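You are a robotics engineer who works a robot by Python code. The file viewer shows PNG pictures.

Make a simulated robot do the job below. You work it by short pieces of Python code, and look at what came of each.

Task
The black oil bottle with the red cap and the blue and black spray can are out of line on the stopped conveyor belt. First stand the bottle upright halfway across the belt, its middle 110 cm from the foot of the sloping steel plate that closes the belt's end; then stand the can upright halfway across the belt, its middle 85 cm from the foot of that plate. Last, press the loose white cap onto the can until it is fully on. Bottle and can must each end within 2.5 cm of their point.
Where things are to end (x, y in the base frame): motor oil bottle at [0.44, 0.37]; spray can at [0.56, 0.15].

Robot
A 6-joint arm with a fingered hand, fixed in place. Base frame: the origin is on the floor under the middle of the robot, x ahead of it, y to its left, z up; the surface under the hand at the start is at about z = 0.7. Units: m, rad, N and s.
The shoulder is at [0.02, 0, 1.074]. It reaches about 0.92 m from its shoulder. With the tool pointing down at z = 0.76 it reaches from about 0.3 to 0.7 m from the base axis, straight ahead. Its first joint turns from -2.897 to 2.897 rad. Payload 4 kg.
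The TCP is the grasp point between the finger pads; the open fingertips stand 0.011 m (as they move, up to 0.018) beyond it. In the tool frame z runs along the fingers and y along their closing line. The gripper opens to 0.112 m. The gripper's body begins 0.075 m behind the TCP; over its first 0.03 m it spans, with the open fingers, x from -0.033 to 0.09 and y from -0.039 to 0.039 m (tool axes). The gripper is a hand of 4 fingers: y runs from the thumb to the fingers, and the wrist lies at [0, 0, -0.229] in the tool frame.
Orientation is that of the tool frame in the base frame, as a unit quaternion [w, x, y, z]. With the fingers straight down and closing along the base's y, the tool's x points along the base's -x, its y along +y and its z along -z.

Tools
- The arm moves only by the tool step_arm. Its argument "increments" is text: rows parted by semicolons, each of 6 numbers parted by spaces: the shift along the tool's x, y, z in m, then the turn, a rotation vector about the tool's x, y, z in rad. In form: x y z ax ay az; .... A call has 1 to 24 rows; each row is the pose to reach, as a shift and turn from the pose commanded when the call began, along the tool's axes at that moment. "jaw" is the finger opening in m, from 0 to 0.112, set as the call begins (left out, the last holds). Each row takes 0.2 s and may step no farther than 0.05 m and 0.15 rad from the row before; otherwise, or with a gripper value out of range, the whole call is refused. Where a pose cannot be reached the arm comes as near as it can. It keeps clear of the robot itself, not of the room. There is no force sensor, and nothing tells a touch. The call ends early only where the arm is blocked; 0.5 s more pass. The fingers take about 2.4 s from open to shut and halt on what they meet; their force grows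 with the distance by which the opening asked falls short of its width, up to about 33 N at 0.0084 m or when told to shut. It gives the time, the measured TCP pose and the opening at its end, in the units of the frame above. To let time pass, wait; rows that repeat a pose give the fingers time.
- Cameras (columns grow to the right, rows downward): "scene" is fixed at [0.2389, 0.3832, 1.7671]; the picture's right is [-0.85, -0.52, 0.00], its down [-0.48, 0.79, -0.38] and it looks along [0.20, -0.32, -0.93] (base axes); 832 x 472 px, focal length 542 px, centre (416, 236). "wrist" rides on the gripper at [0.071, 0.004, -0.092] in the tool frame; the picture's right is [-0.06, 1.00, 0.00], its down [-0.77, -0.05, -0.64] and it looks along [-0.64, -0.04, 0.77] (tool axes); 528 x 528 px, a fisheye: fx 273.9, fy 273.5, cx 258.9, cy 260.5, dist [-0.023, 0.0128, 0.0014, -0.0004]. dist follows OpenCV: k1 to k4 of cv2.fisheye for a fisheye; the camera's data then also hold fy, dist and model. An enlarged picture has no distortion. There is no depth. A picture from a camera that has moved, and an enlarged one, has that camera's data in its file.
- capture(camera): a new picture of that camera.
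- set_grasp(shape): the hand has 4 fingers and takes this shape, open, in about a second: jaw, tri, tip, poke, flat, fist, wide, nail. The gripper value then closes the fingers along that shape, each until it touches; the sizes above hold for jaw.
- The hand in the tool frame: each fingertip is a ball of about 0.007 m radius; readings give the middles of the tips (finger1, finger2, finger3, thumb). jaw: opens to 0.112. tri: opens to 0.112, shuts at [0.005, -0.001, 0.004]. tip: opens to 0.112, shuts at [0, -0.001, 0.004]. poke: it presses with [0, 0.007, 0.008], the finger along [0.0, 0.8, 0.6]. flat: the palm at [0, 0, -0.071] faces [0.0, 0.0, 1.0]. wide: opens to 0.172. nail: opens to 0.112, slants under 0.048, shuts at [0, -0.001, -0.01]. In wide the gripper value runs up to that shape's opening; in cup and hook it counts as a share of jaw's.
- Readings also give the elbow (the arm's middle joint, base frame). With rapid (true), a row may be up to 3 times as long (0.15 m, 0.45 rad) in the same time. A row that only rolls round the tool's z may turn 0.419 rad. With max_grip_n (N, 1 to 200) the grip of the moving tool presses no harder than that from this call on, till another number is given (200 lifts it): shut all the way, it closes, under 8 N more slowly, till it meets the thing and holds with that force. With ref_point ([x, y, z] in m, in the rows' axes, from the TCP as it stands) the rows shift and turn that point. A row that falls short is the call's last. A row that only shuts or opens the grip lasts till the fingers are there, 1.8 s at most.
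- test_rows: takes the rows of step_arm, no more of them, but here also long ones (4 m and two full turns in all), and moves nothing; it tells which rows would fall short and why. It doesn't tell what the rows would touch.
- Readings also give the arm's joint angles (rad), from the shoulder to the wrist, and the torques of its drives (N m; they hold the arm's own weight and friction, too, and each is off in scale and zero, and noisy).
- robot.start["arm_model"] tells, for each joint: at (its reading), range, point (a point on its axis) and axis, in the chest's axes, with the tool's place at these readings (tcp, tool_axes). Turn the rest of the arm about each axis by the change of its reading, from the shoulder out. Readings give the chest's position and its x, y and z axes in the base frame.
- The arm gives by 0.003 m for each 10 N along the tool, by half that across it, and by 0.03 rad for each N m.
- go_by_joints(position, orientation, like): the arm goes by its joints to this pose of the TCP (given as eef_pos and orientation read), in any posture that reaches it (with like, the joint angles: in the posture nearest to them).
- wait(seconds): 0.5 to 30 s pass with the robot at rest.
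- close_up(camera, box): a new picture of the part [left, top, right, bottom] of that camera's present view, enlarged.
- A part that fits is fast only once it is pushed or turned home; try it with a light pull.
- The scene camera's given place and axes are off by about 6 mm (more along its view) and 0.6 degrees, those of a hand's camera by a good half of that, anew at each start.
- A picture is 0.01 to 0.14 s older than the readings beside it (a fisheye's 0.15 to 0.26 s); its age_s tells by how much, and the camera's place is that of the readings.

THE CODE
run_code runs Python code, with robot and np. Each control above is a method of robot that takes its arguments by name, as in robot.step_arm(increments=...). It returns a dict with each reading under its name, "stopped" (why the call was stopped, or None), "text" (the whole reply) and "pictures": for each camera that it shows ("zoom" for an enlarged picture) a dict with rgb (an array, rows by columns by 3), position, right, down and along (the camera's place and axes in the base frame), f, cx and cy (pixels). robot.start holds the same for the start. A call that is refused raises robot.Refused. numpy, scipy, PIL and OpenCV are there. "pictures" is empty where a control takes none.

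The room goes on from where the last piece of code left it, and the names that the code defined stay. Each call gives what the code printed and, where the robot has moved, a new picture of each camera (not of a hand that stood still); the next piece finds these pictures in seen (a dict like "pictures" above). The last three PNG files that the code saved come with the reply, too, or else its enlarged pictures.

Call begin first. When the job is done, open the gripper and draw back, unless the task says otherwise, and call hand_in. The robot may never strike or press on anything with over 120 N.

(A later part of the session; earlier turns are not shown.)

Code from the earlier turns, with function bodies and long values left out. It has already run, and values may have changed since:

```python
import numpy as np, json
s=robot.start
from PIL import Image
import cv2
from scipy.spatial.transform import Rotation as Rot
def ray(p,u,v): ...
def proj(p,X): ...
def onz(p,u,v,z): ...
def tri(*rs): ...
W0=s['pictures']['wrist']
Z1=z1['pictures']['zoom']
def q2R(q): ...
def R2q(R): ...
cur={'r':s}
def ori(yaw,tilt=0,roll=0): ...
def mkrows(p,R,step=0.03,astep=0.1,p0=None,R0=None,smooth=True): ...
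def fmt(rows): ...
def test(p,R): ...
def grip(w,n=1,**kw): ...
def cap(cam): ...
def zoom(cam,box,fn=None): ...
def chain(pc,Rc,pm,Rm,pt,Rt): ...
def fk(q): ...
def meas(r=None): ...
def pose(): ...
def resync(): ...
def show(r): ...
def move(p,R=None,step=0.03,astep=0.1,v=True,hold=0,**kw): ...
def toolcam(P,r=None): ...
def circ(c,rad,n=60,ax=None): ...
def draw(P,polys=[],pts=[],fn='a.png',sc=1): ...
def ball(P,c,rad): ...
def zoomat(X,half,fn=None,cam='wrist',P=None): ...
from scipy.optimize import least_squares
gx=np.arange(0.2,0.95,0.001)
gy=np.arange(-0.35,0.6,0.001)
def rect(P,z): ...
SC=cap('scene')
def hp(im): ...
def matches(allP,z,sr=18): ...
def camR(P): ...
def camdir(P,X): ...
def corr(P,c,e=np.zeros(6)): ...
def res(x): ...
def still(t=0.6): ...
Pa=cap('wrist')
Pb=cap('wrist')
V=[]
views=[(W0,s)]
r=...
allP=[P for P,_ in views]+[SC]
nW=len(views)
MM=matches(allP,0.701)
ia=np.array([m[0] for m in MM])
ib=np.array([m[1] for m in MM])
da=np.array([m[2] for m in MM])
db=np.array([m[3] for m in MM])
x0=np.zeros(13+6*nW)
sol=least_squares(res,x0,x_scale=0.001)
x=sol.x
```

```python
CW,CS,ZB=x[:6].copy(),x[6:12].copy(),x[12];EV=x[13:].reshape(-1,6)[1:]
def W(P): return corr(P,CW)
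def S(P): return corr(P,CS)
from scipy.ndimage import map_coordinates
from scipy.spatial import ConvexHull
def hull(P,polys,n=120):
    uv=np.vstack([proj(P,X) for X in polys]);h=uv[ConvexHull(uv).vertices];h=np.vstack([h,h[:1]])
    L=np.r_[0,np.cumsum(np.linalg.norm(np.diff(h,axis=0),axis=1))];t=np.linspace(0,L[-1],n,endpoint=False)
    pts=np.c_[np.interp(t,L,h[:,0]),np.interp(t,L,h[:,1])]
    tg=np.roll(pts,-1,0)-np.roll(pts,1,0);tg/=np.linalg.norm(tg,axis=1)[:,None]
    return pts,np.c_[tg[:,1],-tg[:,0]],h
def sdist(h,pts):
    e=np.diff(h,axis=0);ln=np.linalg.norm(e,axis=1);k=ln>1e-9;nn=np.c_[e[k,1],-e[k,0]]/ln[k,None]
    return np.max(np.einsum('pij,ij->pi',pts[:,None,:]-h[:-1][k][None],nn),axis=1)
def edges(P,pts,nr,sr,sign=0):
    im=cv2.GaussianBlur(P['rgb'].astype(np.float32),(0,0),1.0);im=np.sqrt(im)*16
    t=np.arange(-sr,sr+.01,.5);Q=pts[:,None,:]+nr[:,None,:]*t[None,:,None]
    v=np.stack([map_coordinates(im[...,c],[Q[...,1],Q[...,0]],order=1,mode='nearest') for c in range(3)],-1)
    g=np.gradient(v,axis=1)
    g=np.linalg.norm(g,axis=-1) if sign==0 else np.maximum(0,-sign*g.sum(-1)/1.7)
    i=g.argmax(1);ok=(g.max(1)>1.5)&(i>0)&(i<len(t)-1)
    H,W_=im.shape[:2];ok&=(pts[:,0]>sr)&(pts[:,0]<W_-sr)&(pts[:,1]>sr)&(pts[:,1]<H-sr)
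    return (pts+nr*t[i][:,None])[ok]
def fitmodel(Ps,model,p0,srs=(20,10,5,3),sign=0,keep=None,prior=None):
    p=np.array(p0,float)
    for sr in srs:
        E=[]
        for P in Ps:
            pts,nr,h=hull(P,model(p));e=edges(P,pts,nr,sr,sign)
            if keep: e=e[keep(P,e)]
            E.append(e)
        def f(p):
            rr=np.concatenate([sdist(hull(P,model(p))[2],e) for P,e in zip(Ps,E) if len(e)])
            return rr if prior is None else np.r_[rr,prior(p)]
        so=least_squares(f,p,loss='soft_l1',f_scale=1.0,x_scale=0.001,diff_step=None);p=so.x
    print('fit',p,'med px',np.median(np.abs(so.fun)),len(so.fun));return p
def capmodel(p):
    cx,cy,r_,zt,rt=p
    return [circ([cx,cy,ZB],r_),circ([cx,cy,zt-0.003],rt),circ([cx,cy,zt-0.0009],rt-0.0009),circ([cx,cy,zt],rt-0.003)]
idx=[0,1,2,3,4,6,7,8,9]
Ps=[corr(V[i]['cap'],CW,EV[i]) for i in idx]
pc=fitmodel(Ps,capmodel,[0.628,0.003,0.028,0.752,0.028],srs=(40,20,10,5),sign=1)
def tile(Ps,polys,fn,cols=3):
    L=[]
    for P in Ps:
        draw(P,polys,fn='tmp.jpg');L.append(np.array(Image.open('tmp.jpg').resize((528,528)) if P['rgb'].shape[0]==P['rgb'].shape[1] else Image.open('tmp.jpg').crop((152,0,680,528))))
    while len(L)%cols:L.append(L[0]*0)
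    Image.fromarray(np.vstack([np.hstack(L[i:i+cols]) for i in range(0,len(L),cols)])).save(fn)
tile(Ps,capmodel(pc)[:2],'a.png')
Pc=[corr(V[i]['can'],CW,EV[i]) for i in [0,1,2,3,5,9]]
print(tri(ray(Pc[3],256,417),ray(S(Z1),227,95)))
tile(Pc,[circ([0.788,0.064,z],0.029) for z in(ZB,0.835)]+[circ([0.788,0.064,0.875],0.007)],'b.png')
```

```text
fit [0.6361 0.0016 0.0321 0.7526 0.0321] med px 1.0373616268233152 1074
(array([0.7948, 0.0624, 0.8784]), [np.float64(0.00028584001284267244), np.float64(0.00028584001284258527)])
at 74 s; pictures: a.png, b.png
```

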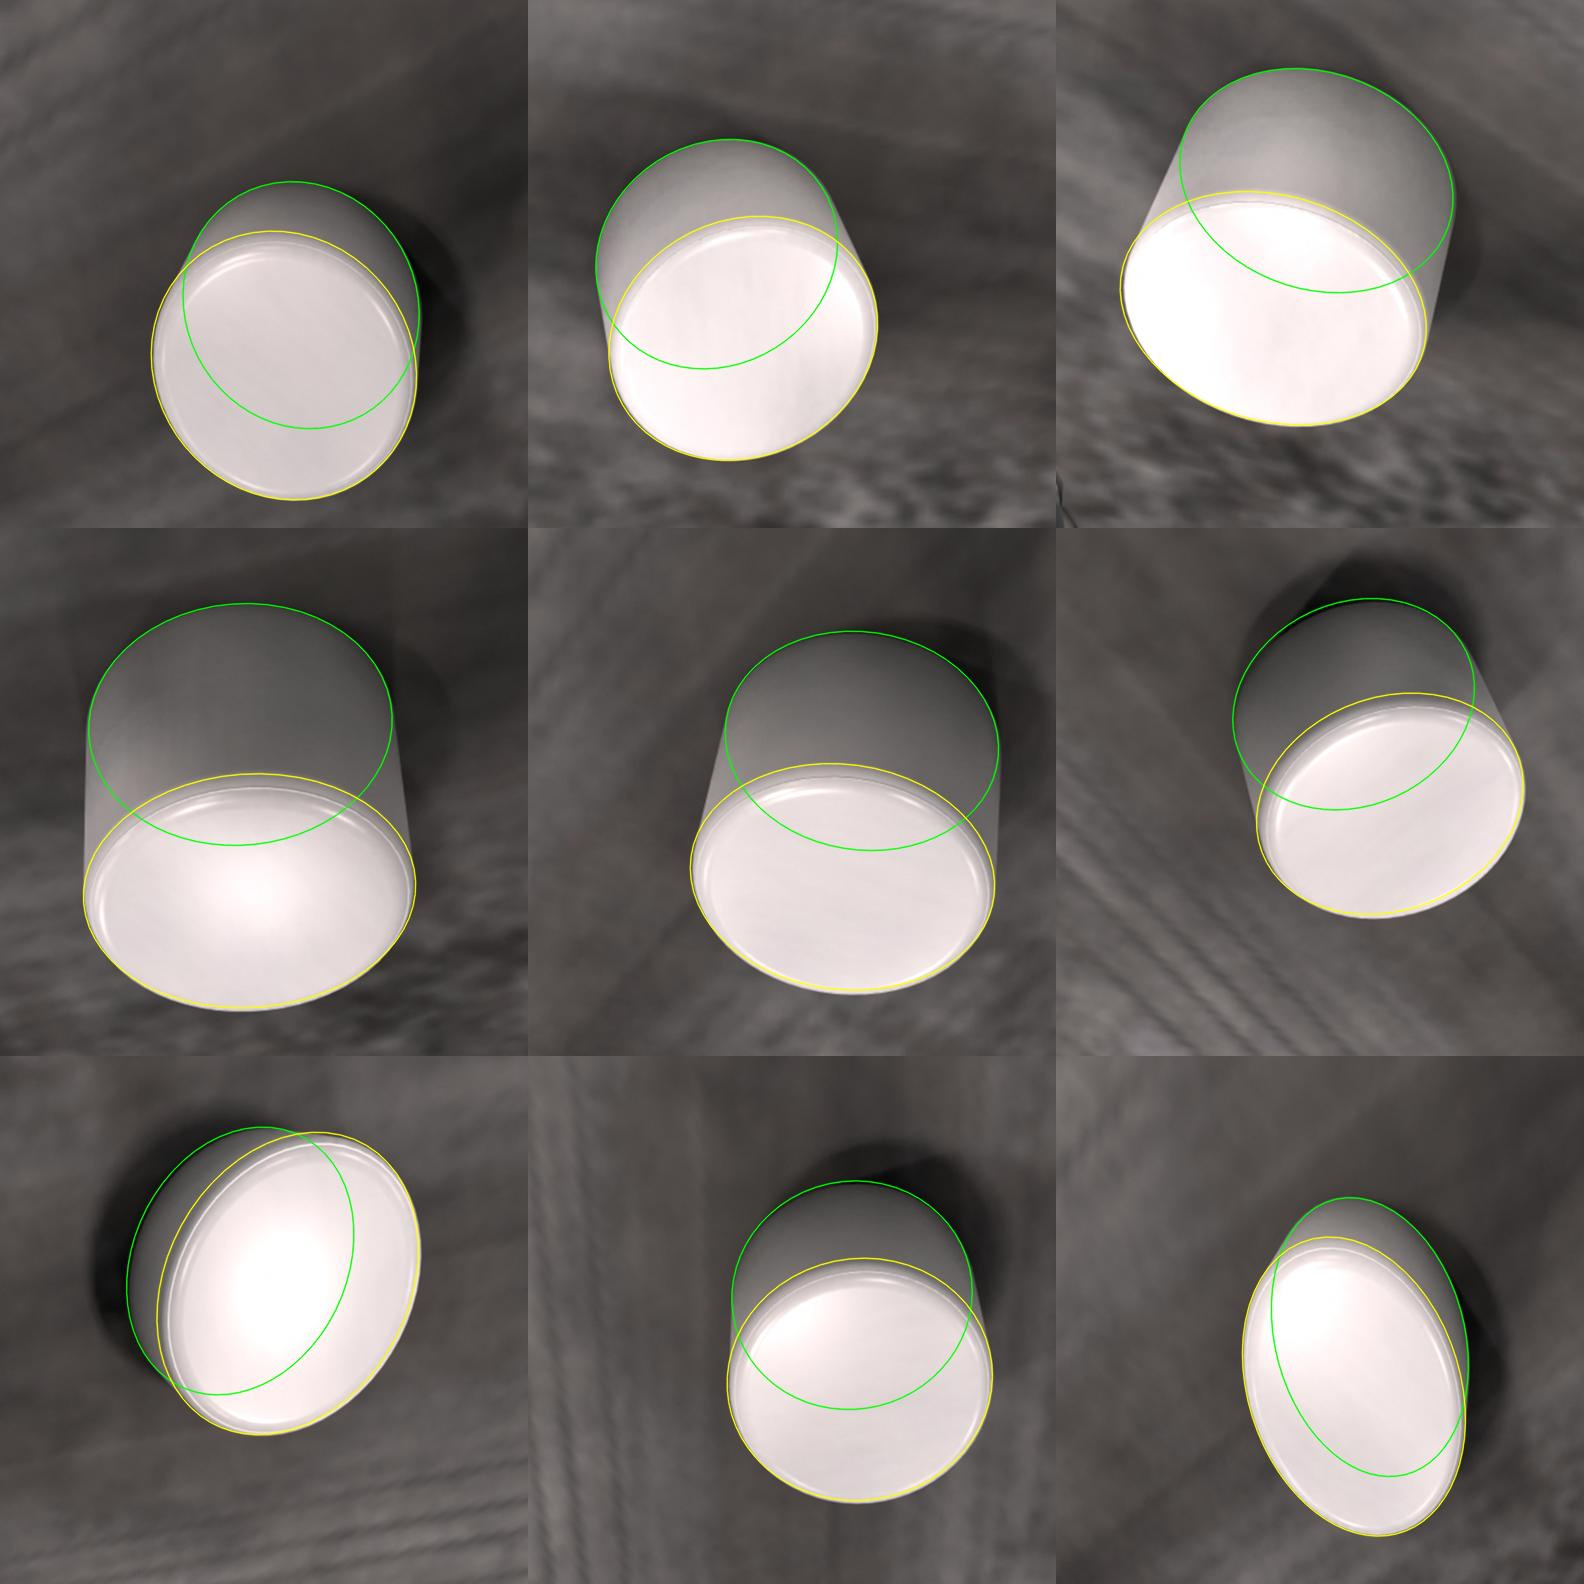

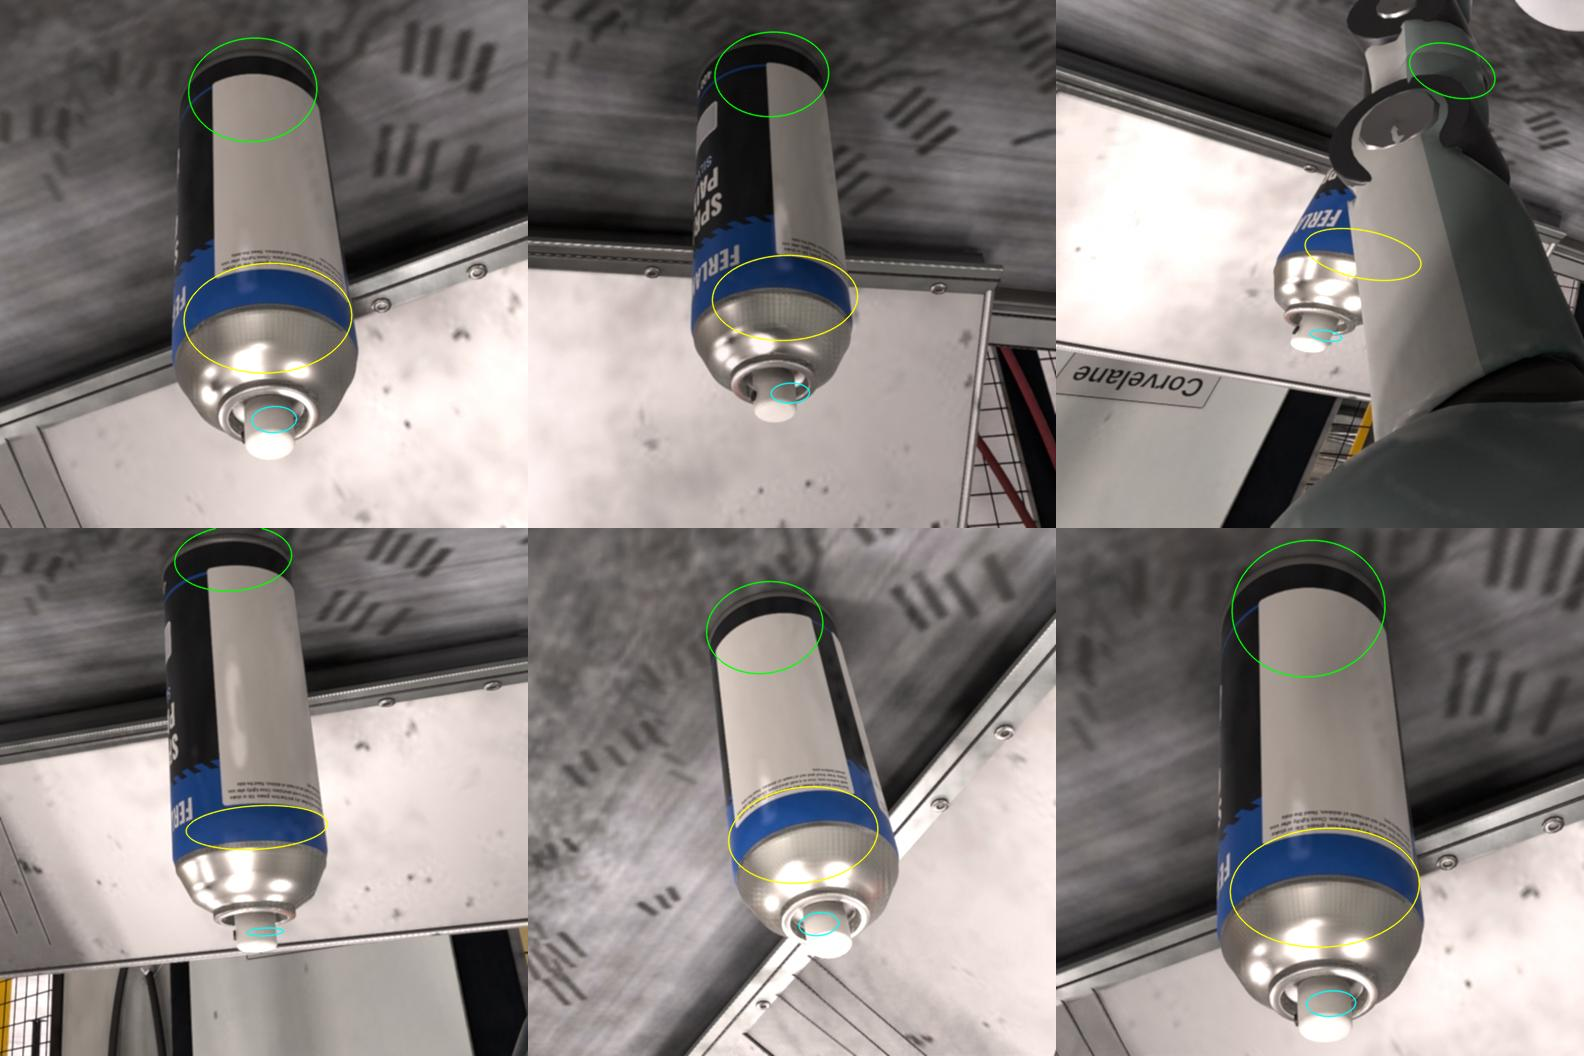

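```python
nz=[(0,(269,444)),(1,(775-528,409)),(2,(1307-1056,345)),(3,(256,945-528)),(4,(829-528,944-528)),(5,(1325-1056,1027-528))]
print(tri(*[ray(Pc[i],*uv) for i,uv in nz]))
print(tri(*[ray(Pc[i],*uv) for i,uv in nz],ray(S(Z1),227,95)))
def canmodel(p):
    cx,cy,r_=p[:3];return [circ([cx,cy,ZB+0.005],r_),circ([cx,cy,0.845],r_)]
def keepmid(P,e):
    a=proj(P,[0.795,0.062,0.74]);b=proj(P,[0.795,0.062,0.842]);t=(e-a)@(b-a)/((b-a)@(b-a));return (t>0)&(t<1)
Pf=[Pc[i] for i in(0,1,3,4,5)]
pn=fitmodel(Pf,canmodel,[0.795,0.062,0.032],srs=(8,5,3),keep=keepmid)
c=pn[:2]
prof=[(ZB,pn[2]),(0.845,pn[2]),(0.866,0.0155),(0.879,0.0075)]
tile(Pc,[circ([*c,z],r_) for z,r_ in prof],'b.png')
```

```text
(array([0.7961, 0.0628, 0.8784]), [np.float64(0.0002009254938320053), np.float64(0.0004005753206060237), np.float64(0.0002162739226882398), np.float64(0.0002311599373884027), np.float64(0.00025413758702201784), np.float64(0.00028193323678876367)])
(array([0.7955, 0.0626, 0.8786]), [np.float64(0.0004018341912261556), np.float64(0.00011632370015533404), np.float64(0.0003905436097331049), np.float64(0.00030472582684472804), np.float64(0.0006082502825603816), np.float64(0.000129275345333337), np.float64(0.0008310348397533369)])
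fit [0.7957 0.0629 0.0316] med px 1.0777319203807905 218
at 74 s; pictures: b.png
```

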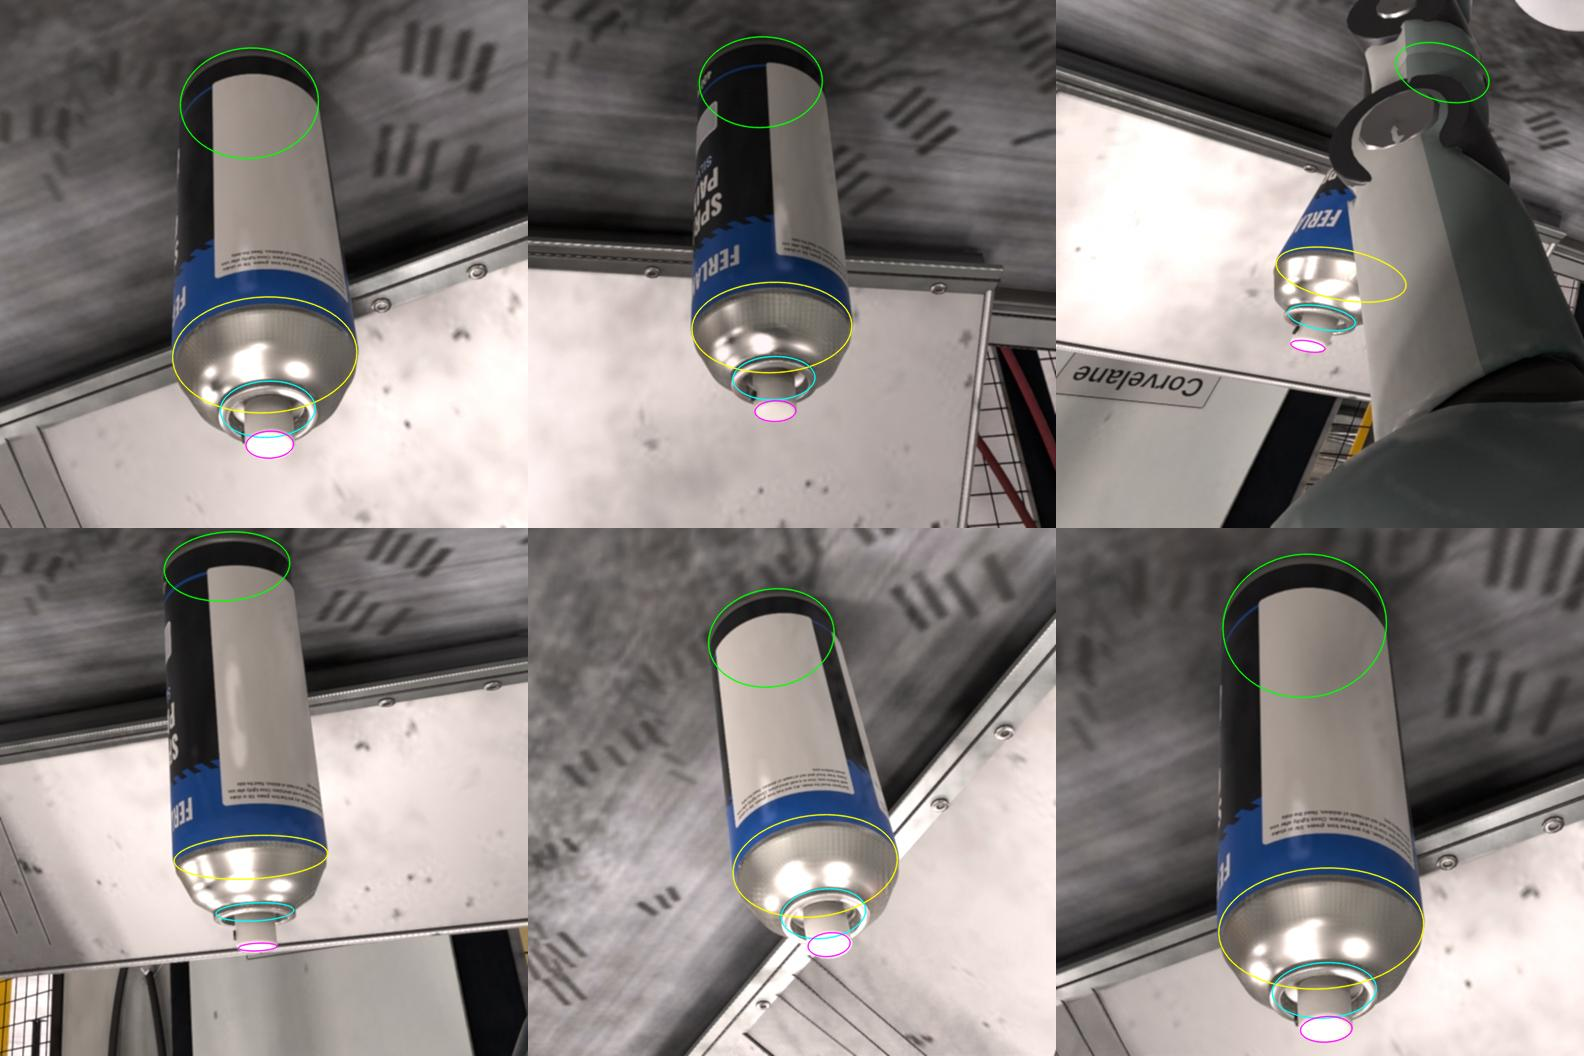

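```python
CAN=np.array([0.7958,0.0629]);CAP=pc[:2].copy()
def radial(p): return np.degrees(np.arctan2(p[1],p[0]-0.02))
yw=radial(CAN);Rg=ori(yw,60);G=np.array([*CAN,0.815]);zt=Rg.apply([0,0,1])
er=np.array([np.cos(np.radians(yw)),np.sin(np.radians(yw)),0])
pre=G-0.10*zt
p1=np.array([pre[0],pre[1],0.95])-0.02*er
r=move(p1,ori(yw,20))
test(p1,Rg);test(G,Rg);test([0.56,0.15,0.815],ori(radial([0.56,0.15]),60))
r=move(p1,Rg,astep=0.07)
r=move(pre,Rg,step=0.02);r=still();show(r)
P=W(zoom('wrist',[100,60,430,390]))
draw(P,[circ([*CAN,z],r_) for z,r_ in prof]+[ball(P,np.array(r['eef_pos'])+q2R(r['orientation']).apply(c),0.007) for c in r['fingertips']],sc=2)
```

```text
t 74.3 pos [0.6916 0.0532 0.9492] fk [0.6924 0.0526 0.9487] cmd [0.6895 0.0543 0.95  ] w 0.1116 stopped None
  rot err deg (base) [ 0.06 -0.03  0.04] [ 0.09 -0.05  0.15] q [-0.077, 0.874, 0.0, 1.264, -0.003, 0.654, -1.573] tau [1.39, -23.69, 0.05, -6.56, 0.18, -0.23, -0.06]
every row is in reach
fingertips at the last pose, as now bent (base frame): [[0.679, 0.116, 0.932], [0.689, 0.117, 0.949], [0.698, 0.118, 0.965], [0.698, -0.01, 0.95]]
every row is in reach
fingertips at the last pose, as now bent (base frame): [[0.786, 0.125, 0.798], [0.795, 0.126, 0.814], [0.804, 0.126, 0.831], [0.805, -0.001, 0.815]]
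every row is in reach
fingertips at the last pose, as now bent (base frame): [[0.538, 0.208, 0.797], [0.547, 0.211, 0.814], [0.556, 0.213, 0.83], [0.581, 0.088, 0.814]]
t 76.7 pos [0.6917 0.0543 0.951 ] fk [0.6915 0.0546 0.9504] cmd [0.6895 0.0543 0.95  ] w 0.1116 stopped None
  rot err deg (base) [-0.1   0.02  0.02] [-0.08 -0.06  0.08] q [-0.082, 0.803, 0.0, 1.866, 0.002, -0.574, -1.571] tau [1.39, -19.86, 0.18, -4.89, 0.19, -0.64, -0.06]
t 78.2 pos [0.7099 0.055  0.8674] fk [0.7104 0.0548 0.8656] cmd [0.7095 0.0559 0.865 ] w 0.1116 stopped None
  rot err deg (base) [-0.21  0.07 -0.03] [-0.09  0.19  0.09] q [-0.08, 1.014, 0.0, 1.752, 0.002, -0.67, -1.573] tau [1.6, -22.09, 0.08, -4.7, 0.07, -0.54, -0.05]
t 78.8 pos [0.71   0.0551 0.8673] fk [0.7108 0.0549 0.8659] cmd [0.7095 0.0559 0.865 ] w 0.1116 stopped None
  rot err deg (base) [-0.11  0.02 -0.09] [-0.09  0.19  0.09] q [-0.08, 1.014, 0.0, 1.751, 0.002, -0.67, -1.571] tau [1.57, -22.63, 0.05, -4.43, 0.09, -0.59, -0.04]
at 79 s; pictures: scene, wrist, a.png
```

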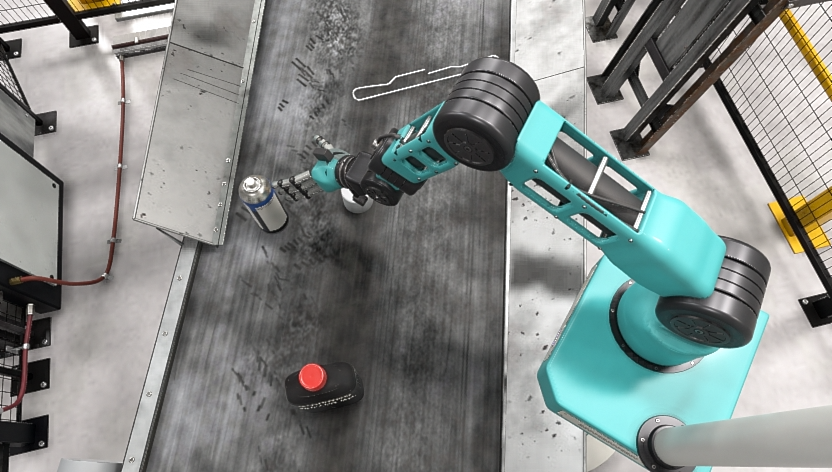

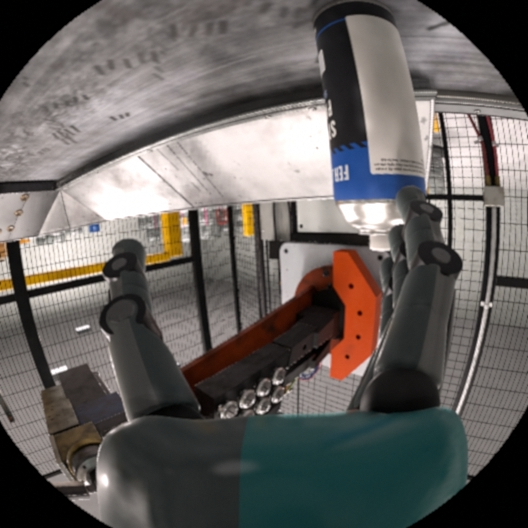

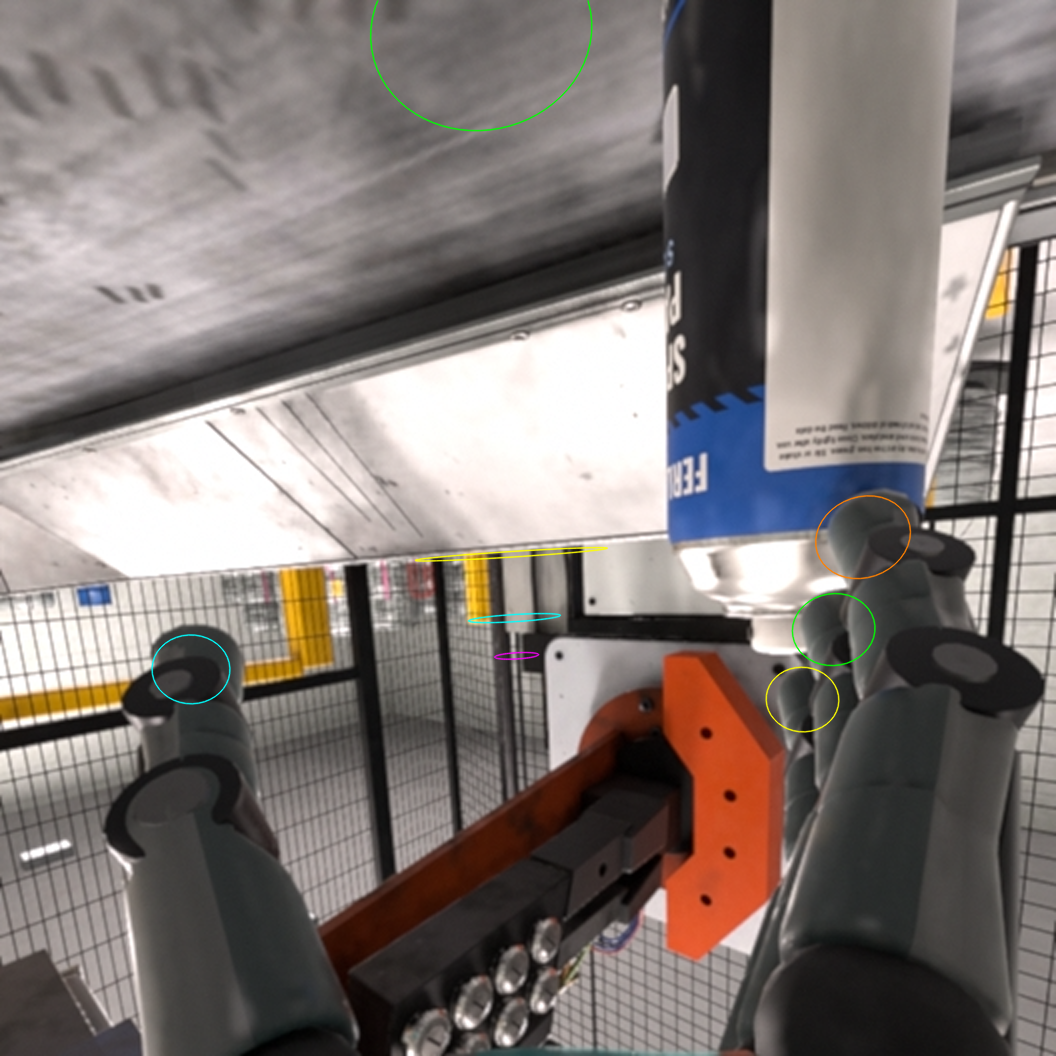

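```python
A=S(zoom('scene',[215,150,395,252],'a.png'))
r=still(2.0)
B=S(zoom('scene',[215,150,395,252],'b.png'))
print(np.abs(A['rgb'].astype(int)-B['rgb']).mean())
Pn=W(zoom('wrist',[280,0,528,260],'c.png'))
```

```text
0.9395133909169926
at 81 s; pictures: scene, wrist, a.png, b.png, c.png
```

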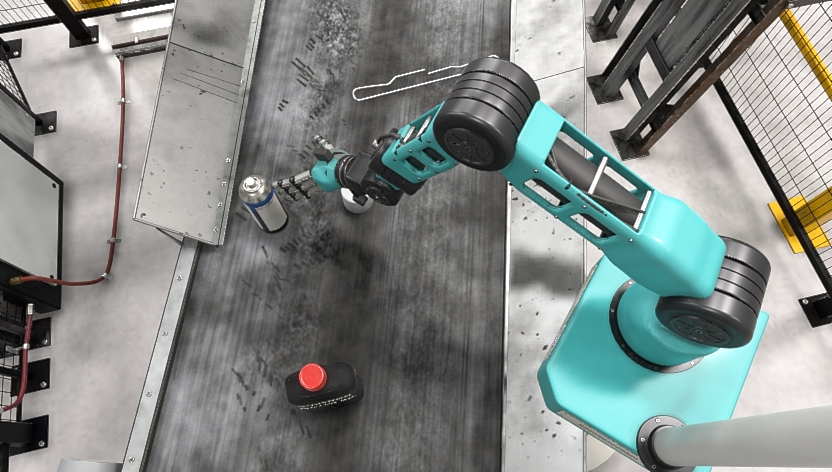

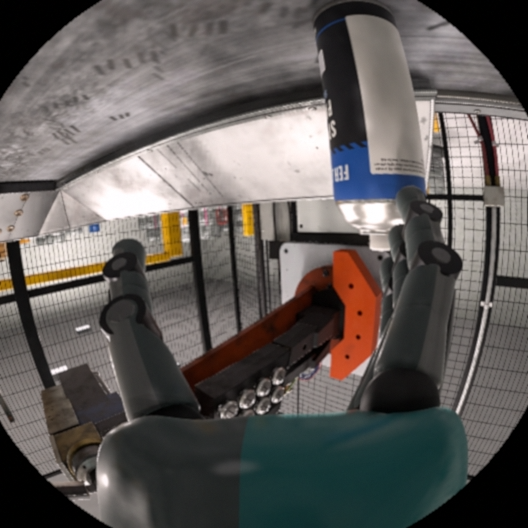

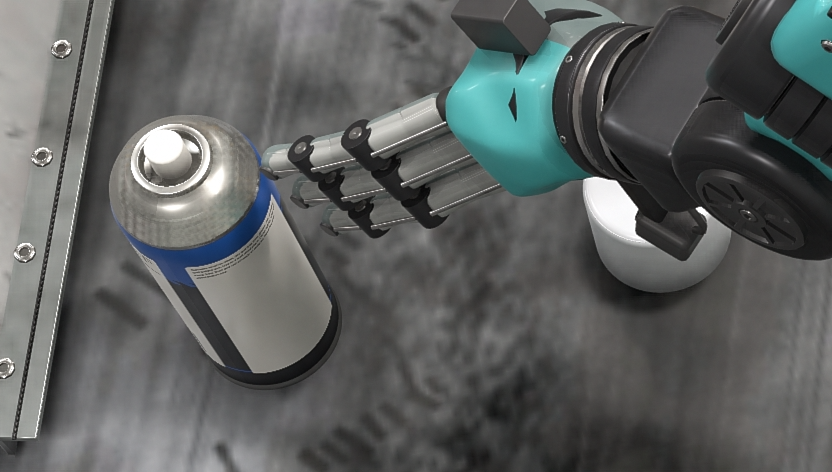

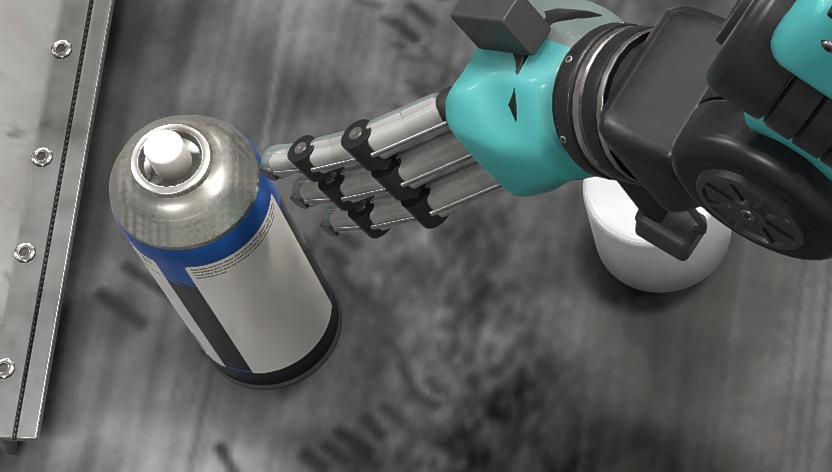

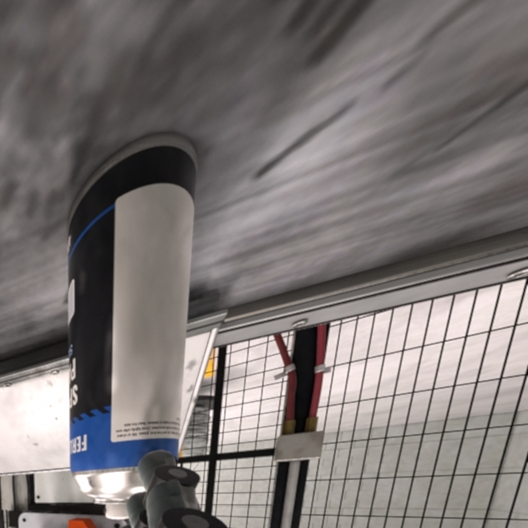

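```python
X=onz(B,162,146,0.8785);print(X, 'old by same camera',onz(S(Z1),227,95,0.8785))
CAN=X[:2]+np.array([0.001,0.0003])
r=move(pre-0.04*er+np.array([0,0,0.01]),Rg,step=0.02)
yw=radial(CAN);Rg=ori(yw,60);G=np.array([*CAN,0.815]);zt=Rg.apply([0,0,1])
er=np.array([np.cos(np.radians(yw)),np.sin(np.radians(yw)),0])
pre=G-0.11*zt
r=move(pre,Rg,step=0.02);r=still();show(r)
P=W(zoom('wrist',[100,20,430,350]))
draw(P,[circ([*CAN,z],r_) for z,r_ in prof]+[ball(P,np.array(r['eef_pos'])+q2R(r['orientation']).apply(c),0.007) for c in r['fingertips']],sc=2)
```

```text
[0.7632 0.1389 0.8785] old by same camera [0.7945 0.0627 0.8785]
t 81.8 pos [0.673  0.0521 0.8759] fk [0.6732 0.0524 0.8748] cmd [0.6696 0.0527 0.875 ] w 0.1116 stopped None
  rot err deg (base) [-0.11  0.08  0.01] [-0.09  0.19  0.09] q [-0.08, 0.951, 0.0, 1.909, 0.0, -0.764, -1.573] tau [1.25, -21.26, 0.13, -3.82, 0.19, -0.59, 0.0]
t 83.1 pos [0.6708 0.1212 0.8704] fk [0.6709 0.1214 0.8689] cmd [0.6705 0.1217 0.87  ] w 0.1116 stopped None
  rot err deg (base) [-0.2   0.05 -0.11] [-0.17 -0.05  0.04] q [-0.187, 0.972, 0.0, 1.878, 0.007, -0.754, -1.567] tau [1.97, -21.78, 0.08, -4.0, -0.02, -0.6, -0.09]
t 83.7 pos [0.6708 0.1215 0.8704] fk [0.6711 0.1214 0.8693] cmd [0.6705 0.1217 0.87  ] w 0.1116 stopped None
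  rot err deg (base) [-0.18 -0.06 -0.11] [-0.23  0.1  -0.12] q [-0.187, 0.972, 0.0, 1.878, 0.007, -0.756, -1.567] tau [1.72, -21.36, 0.17, -4.08, 0.05, -0.59, -0.06]
at 84 s; pictures: scene, wrist, a.png
```

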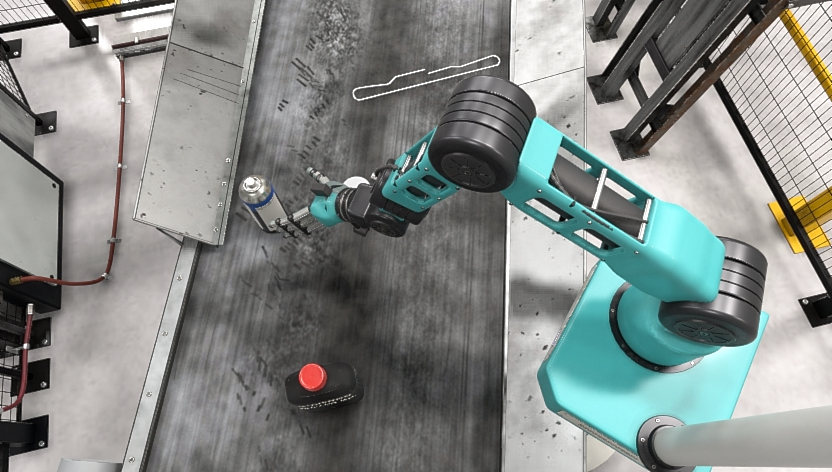

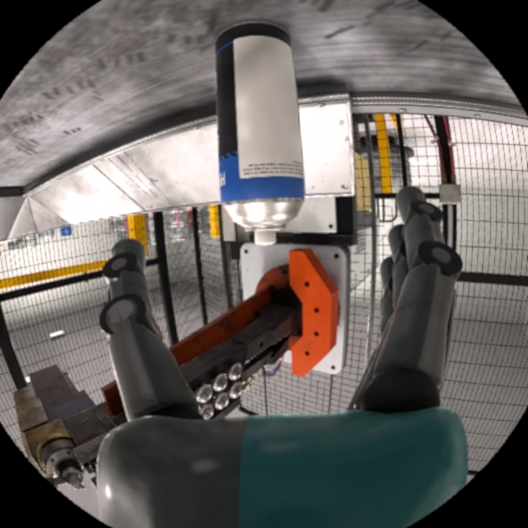

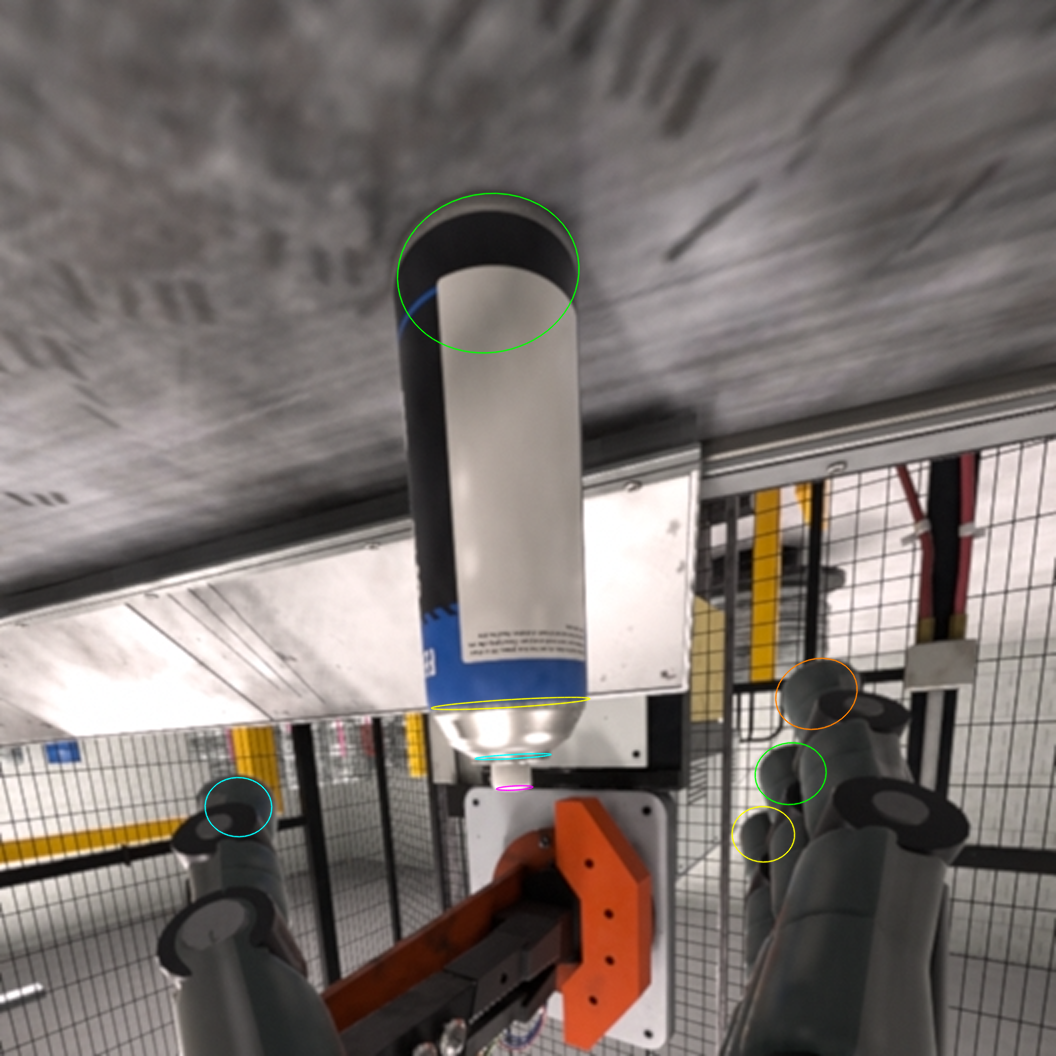

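```python
r=move(G-0.05*zt,Rg,step=0.015);r=still()
P=W(zoom('wrist',[100,20,430,350]))
draw(P,[circ([*CAN,z],r_) for z,r_ in prof],sc=1)
```

```text
t 85.1 pos [0.721  0.1305 0.8411] fk [0.7214 0.1299 0.8407] cmd [0.7216 0.1312 0.84  ] w 0.1116 stopped None
  rot err deg (base) [-0.28  0.04 -0.1 ] [-0.19  0.11  0.04] q [-0.185, 1.096, 0.0, 1.641, 0.005, -0.641, -1.571] tau [1.77, -22.53, 0.14, -4.7, 0.05, -0.67, -0.1]
at 86 s; pictures: scene, wrist, a.png
```

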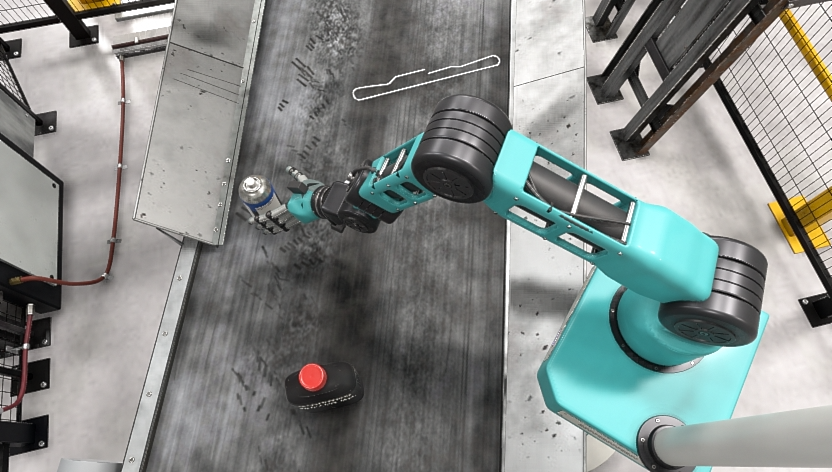

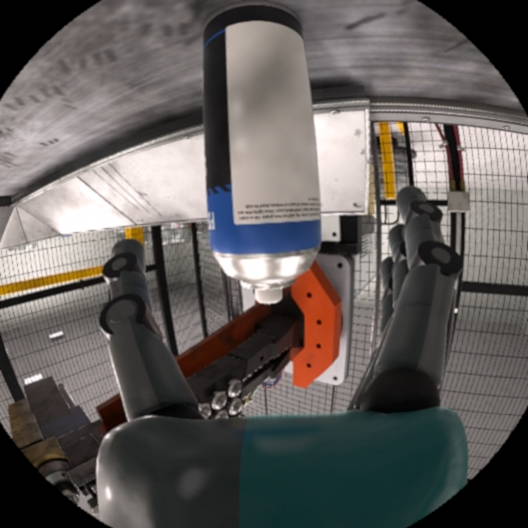

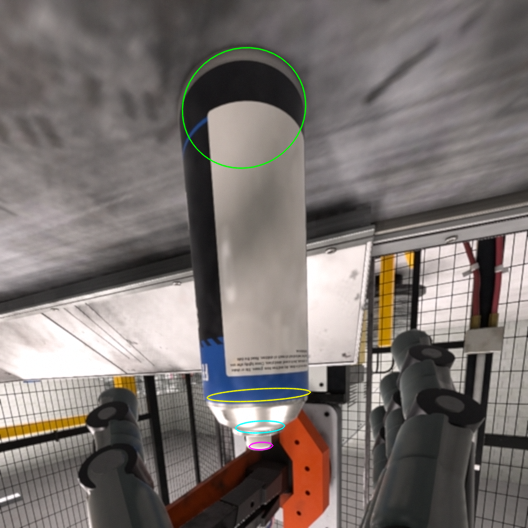

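```python
G=G-0.001*er
r=move(G,Rg,step=0.012);r=still()
P=W(cap('wrist'))
draw(P,[circ([*CAN,z],r_) for z,r_ in prof],sc=1.5)
B=S(zoom('scene',[215,150,395,252],'b.png'))
```

```text
t 87.0 pos [0.7624 0.139  0.8159] fk [0.7633 0.1392 0.815 ] cmd [0.7632 0.139  0.815 ] w 0.1116 stopped None
  rot err deg (base) [-0.15  0.   -0.07] [-0.21 -0.05 -0.12] q [-0.187, 1.216, 0.0, 1.41, 0.005, -0.531, -1.569] tau [1.45, -25.0, 0.14, -4.93, 0.2, -0.67, -0.01]
at 88 s; pictures: scene, wrist, a.png, b.png
```

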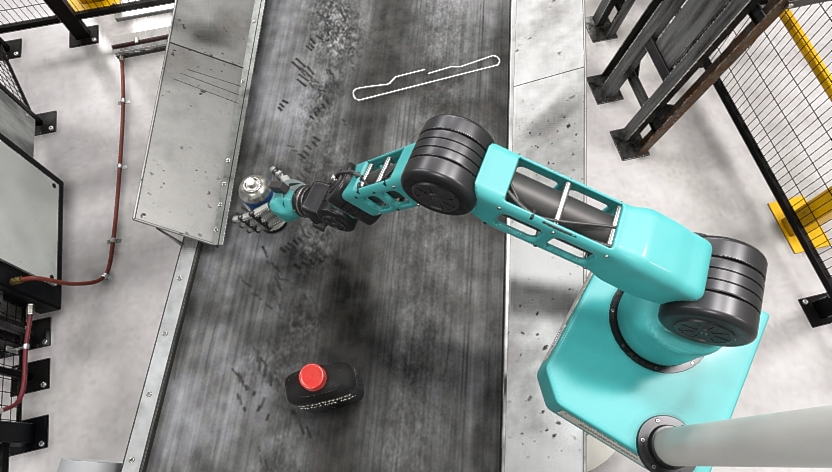

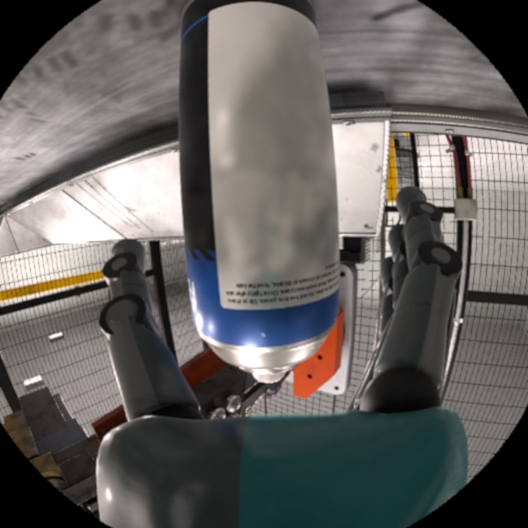

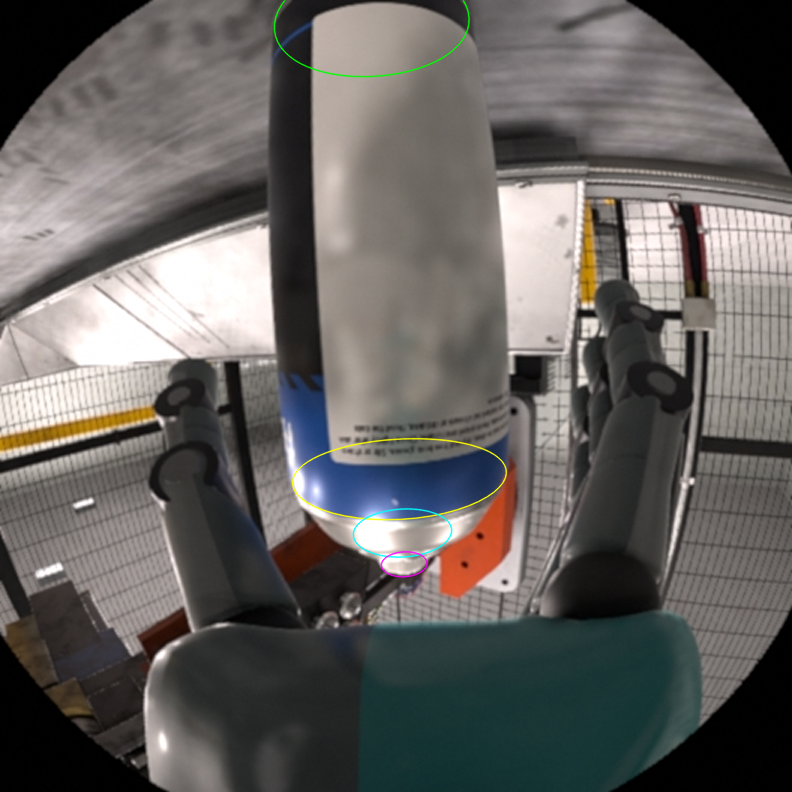

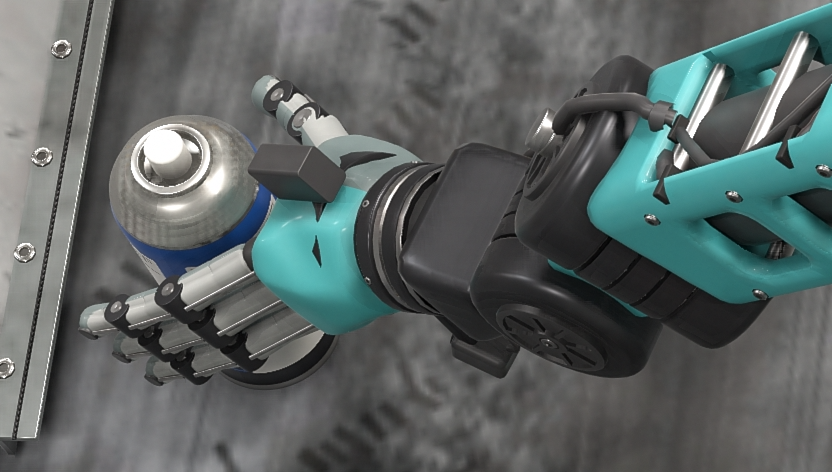

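```python
r=grip(0.0,n=1);r=grip(0.0,n=4)
P=W(cap('wrist'))
draw(P,[circ([*CAN,z],r_) for z,r_ in prof],sc=1.5)
B=S(zoom('scene',[215,150,395,252],'b.png'))
```

```text
t 90.7 pos [0.7624 0.1387 0.816 ] fk [0.7629 0.1392 0.815 ] cmd [0.7632 0.139  0.815 ] w 0.0579 stopped None
  rot err deg (base) [-0.16  0.06 -0.07] [-0.23  0.1  -0.12] q [-0.187, 1.215, 0.0, 1.412, 0.005, -0.531, -1.569] tau [1.68, -24.47, 0.08, -5.34, -0.11, -0.53, -0.1]
  tips [[0.0193, 0.0346, 0.0044], [0.0003, 0.0347, 0.0046], [-0.0187, 0.0329, 0.0048], [0.0008, -0.0389, 0.0028]]
t 91.7 pos [0.7625 0.1385 0.8159] fk [0.7635 0.1383 0.8154] cmd [0.7632 0.139  0.815 ] w 0.057 stopped None
  rot err deg (base) [-0.07  0.08 -0.13] [-0.17  0.11 -0.22] q [-0.185, 1.215, 0.0, 1.41, 0.003, -0.529, -1.569] tau [1.3, -24.72, 0.09, -5.16, 0.03, -0.6, -0.08]
  tips [[0.0193, 0.0346, 0.0044], [0.0003, 0.0347, 0.0046], [-0.0187, 0.0329, 0.0048], [0.0001, -0.0382, 0.0026]]
at 92 s; pictures: scene, wrist, a.png, b.png
```

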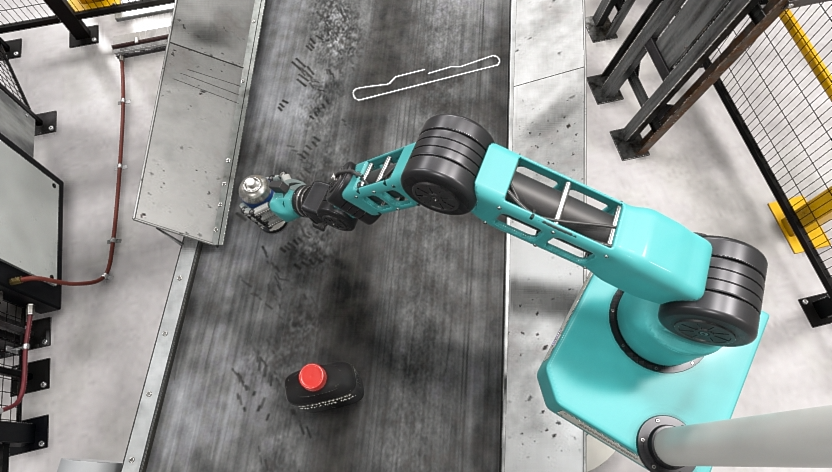

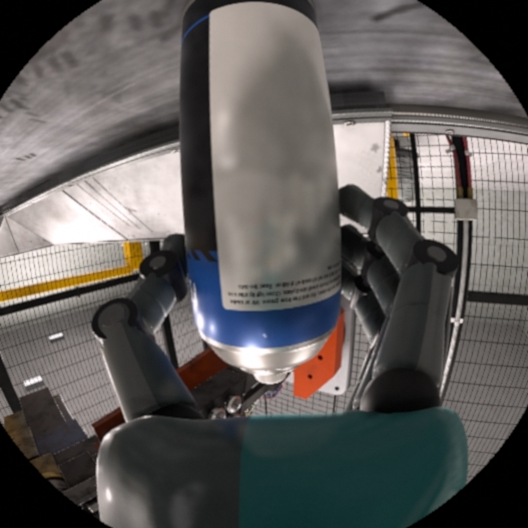

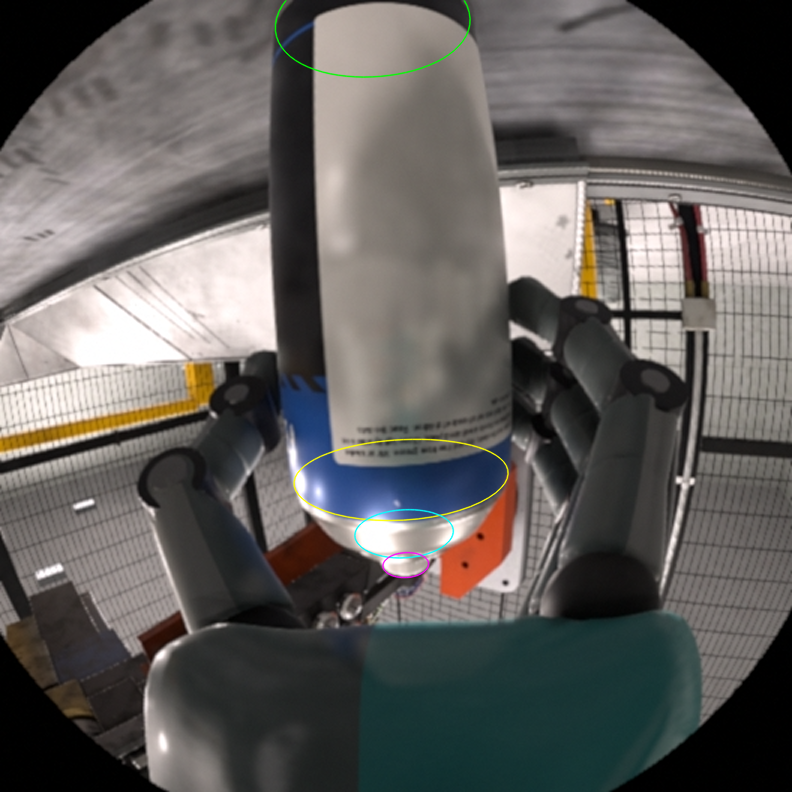

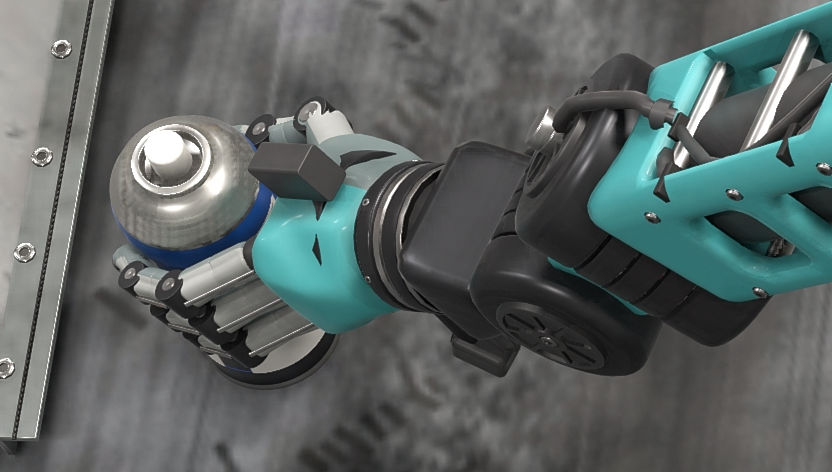

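```python
r=move(G+[0,0,0.03],Rg,step=0.006);r=still();print(r['fingertips'])
yw2=radial([0.56,0.15]);Rp=ori(yw2,60);er2=np.array([np.cos(np.radians(yw2)),np.sin(np.radians(yw2)),0])
Gp=np.array([0.56,0.15,0.815])-0.001*er2
test(Gp+[0,0,0.03],Rp);test(Gp,Rp);test(Gp-0.07*Rp.apply([0,0,1]),Rp);test(Gp+[0,0,0.12],Rp)
P=W(cap('wrist'))
draw(P,[circ([*CAN,z+0.03],r_) for z,r_ in prof],sc=1.5)
```

```text
t 93.4 pos [0.7649 0.137  0.8468] fk [0.7637 0.1383 0.8463] cmd [0.7632 0.139  0.845 ] w 0.057 stopped None
  rot err deg (base) [-0.16  0.06 -0.08] [-0.16  0.01 -0.22] q [-0.185, 1.148, 0.0, 1.445, 0.003, -0.497, -1.571] tau [1.35, -27.28, 0.17, -7.31, 0.15, -1.27, -0.01]
[[0.0191, 0.0337, 0.0038], [0.0003, 0.0347, 0.0046], [-0.0183, 0.0324, 0.0043], [0.0001, -0.0382, 0.0026]]
every row is in reach
fingertips at the last pose, as now bent (base frame): [[0.545, 0.18, 0.827], [0.554, 0.184, 0.844], [0.563, 0.184, 0.86], [0.573, 0.113, 0.844]]
every row is in reach
fingertips at the last pose, as now bent (base frame): [[0.545, 0.18, 0.797], [0.554, 0.184, 0.814], [0.563, 0.184, 0.83], [0.573, 0.113, 0.814]]
every row is in reach
fingertips at the last pose, as now bent (base frame): [[0.486, 0.164, 0.832], [0.495, 0.167, 0.849], [0.505, 0.168, 0.865], [0.514, 0.097, 0.849]]
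every row is in reach
fingertips at the last pose, as now bent (base frame): [[0.545, 0.18, 0.917], [0.554, 0.184, 0.934], [0.563, 0.184, 0.95], [0.572, 0.113, 0.934]]
at 94 s; pictures: scene, wrist, a.png
```

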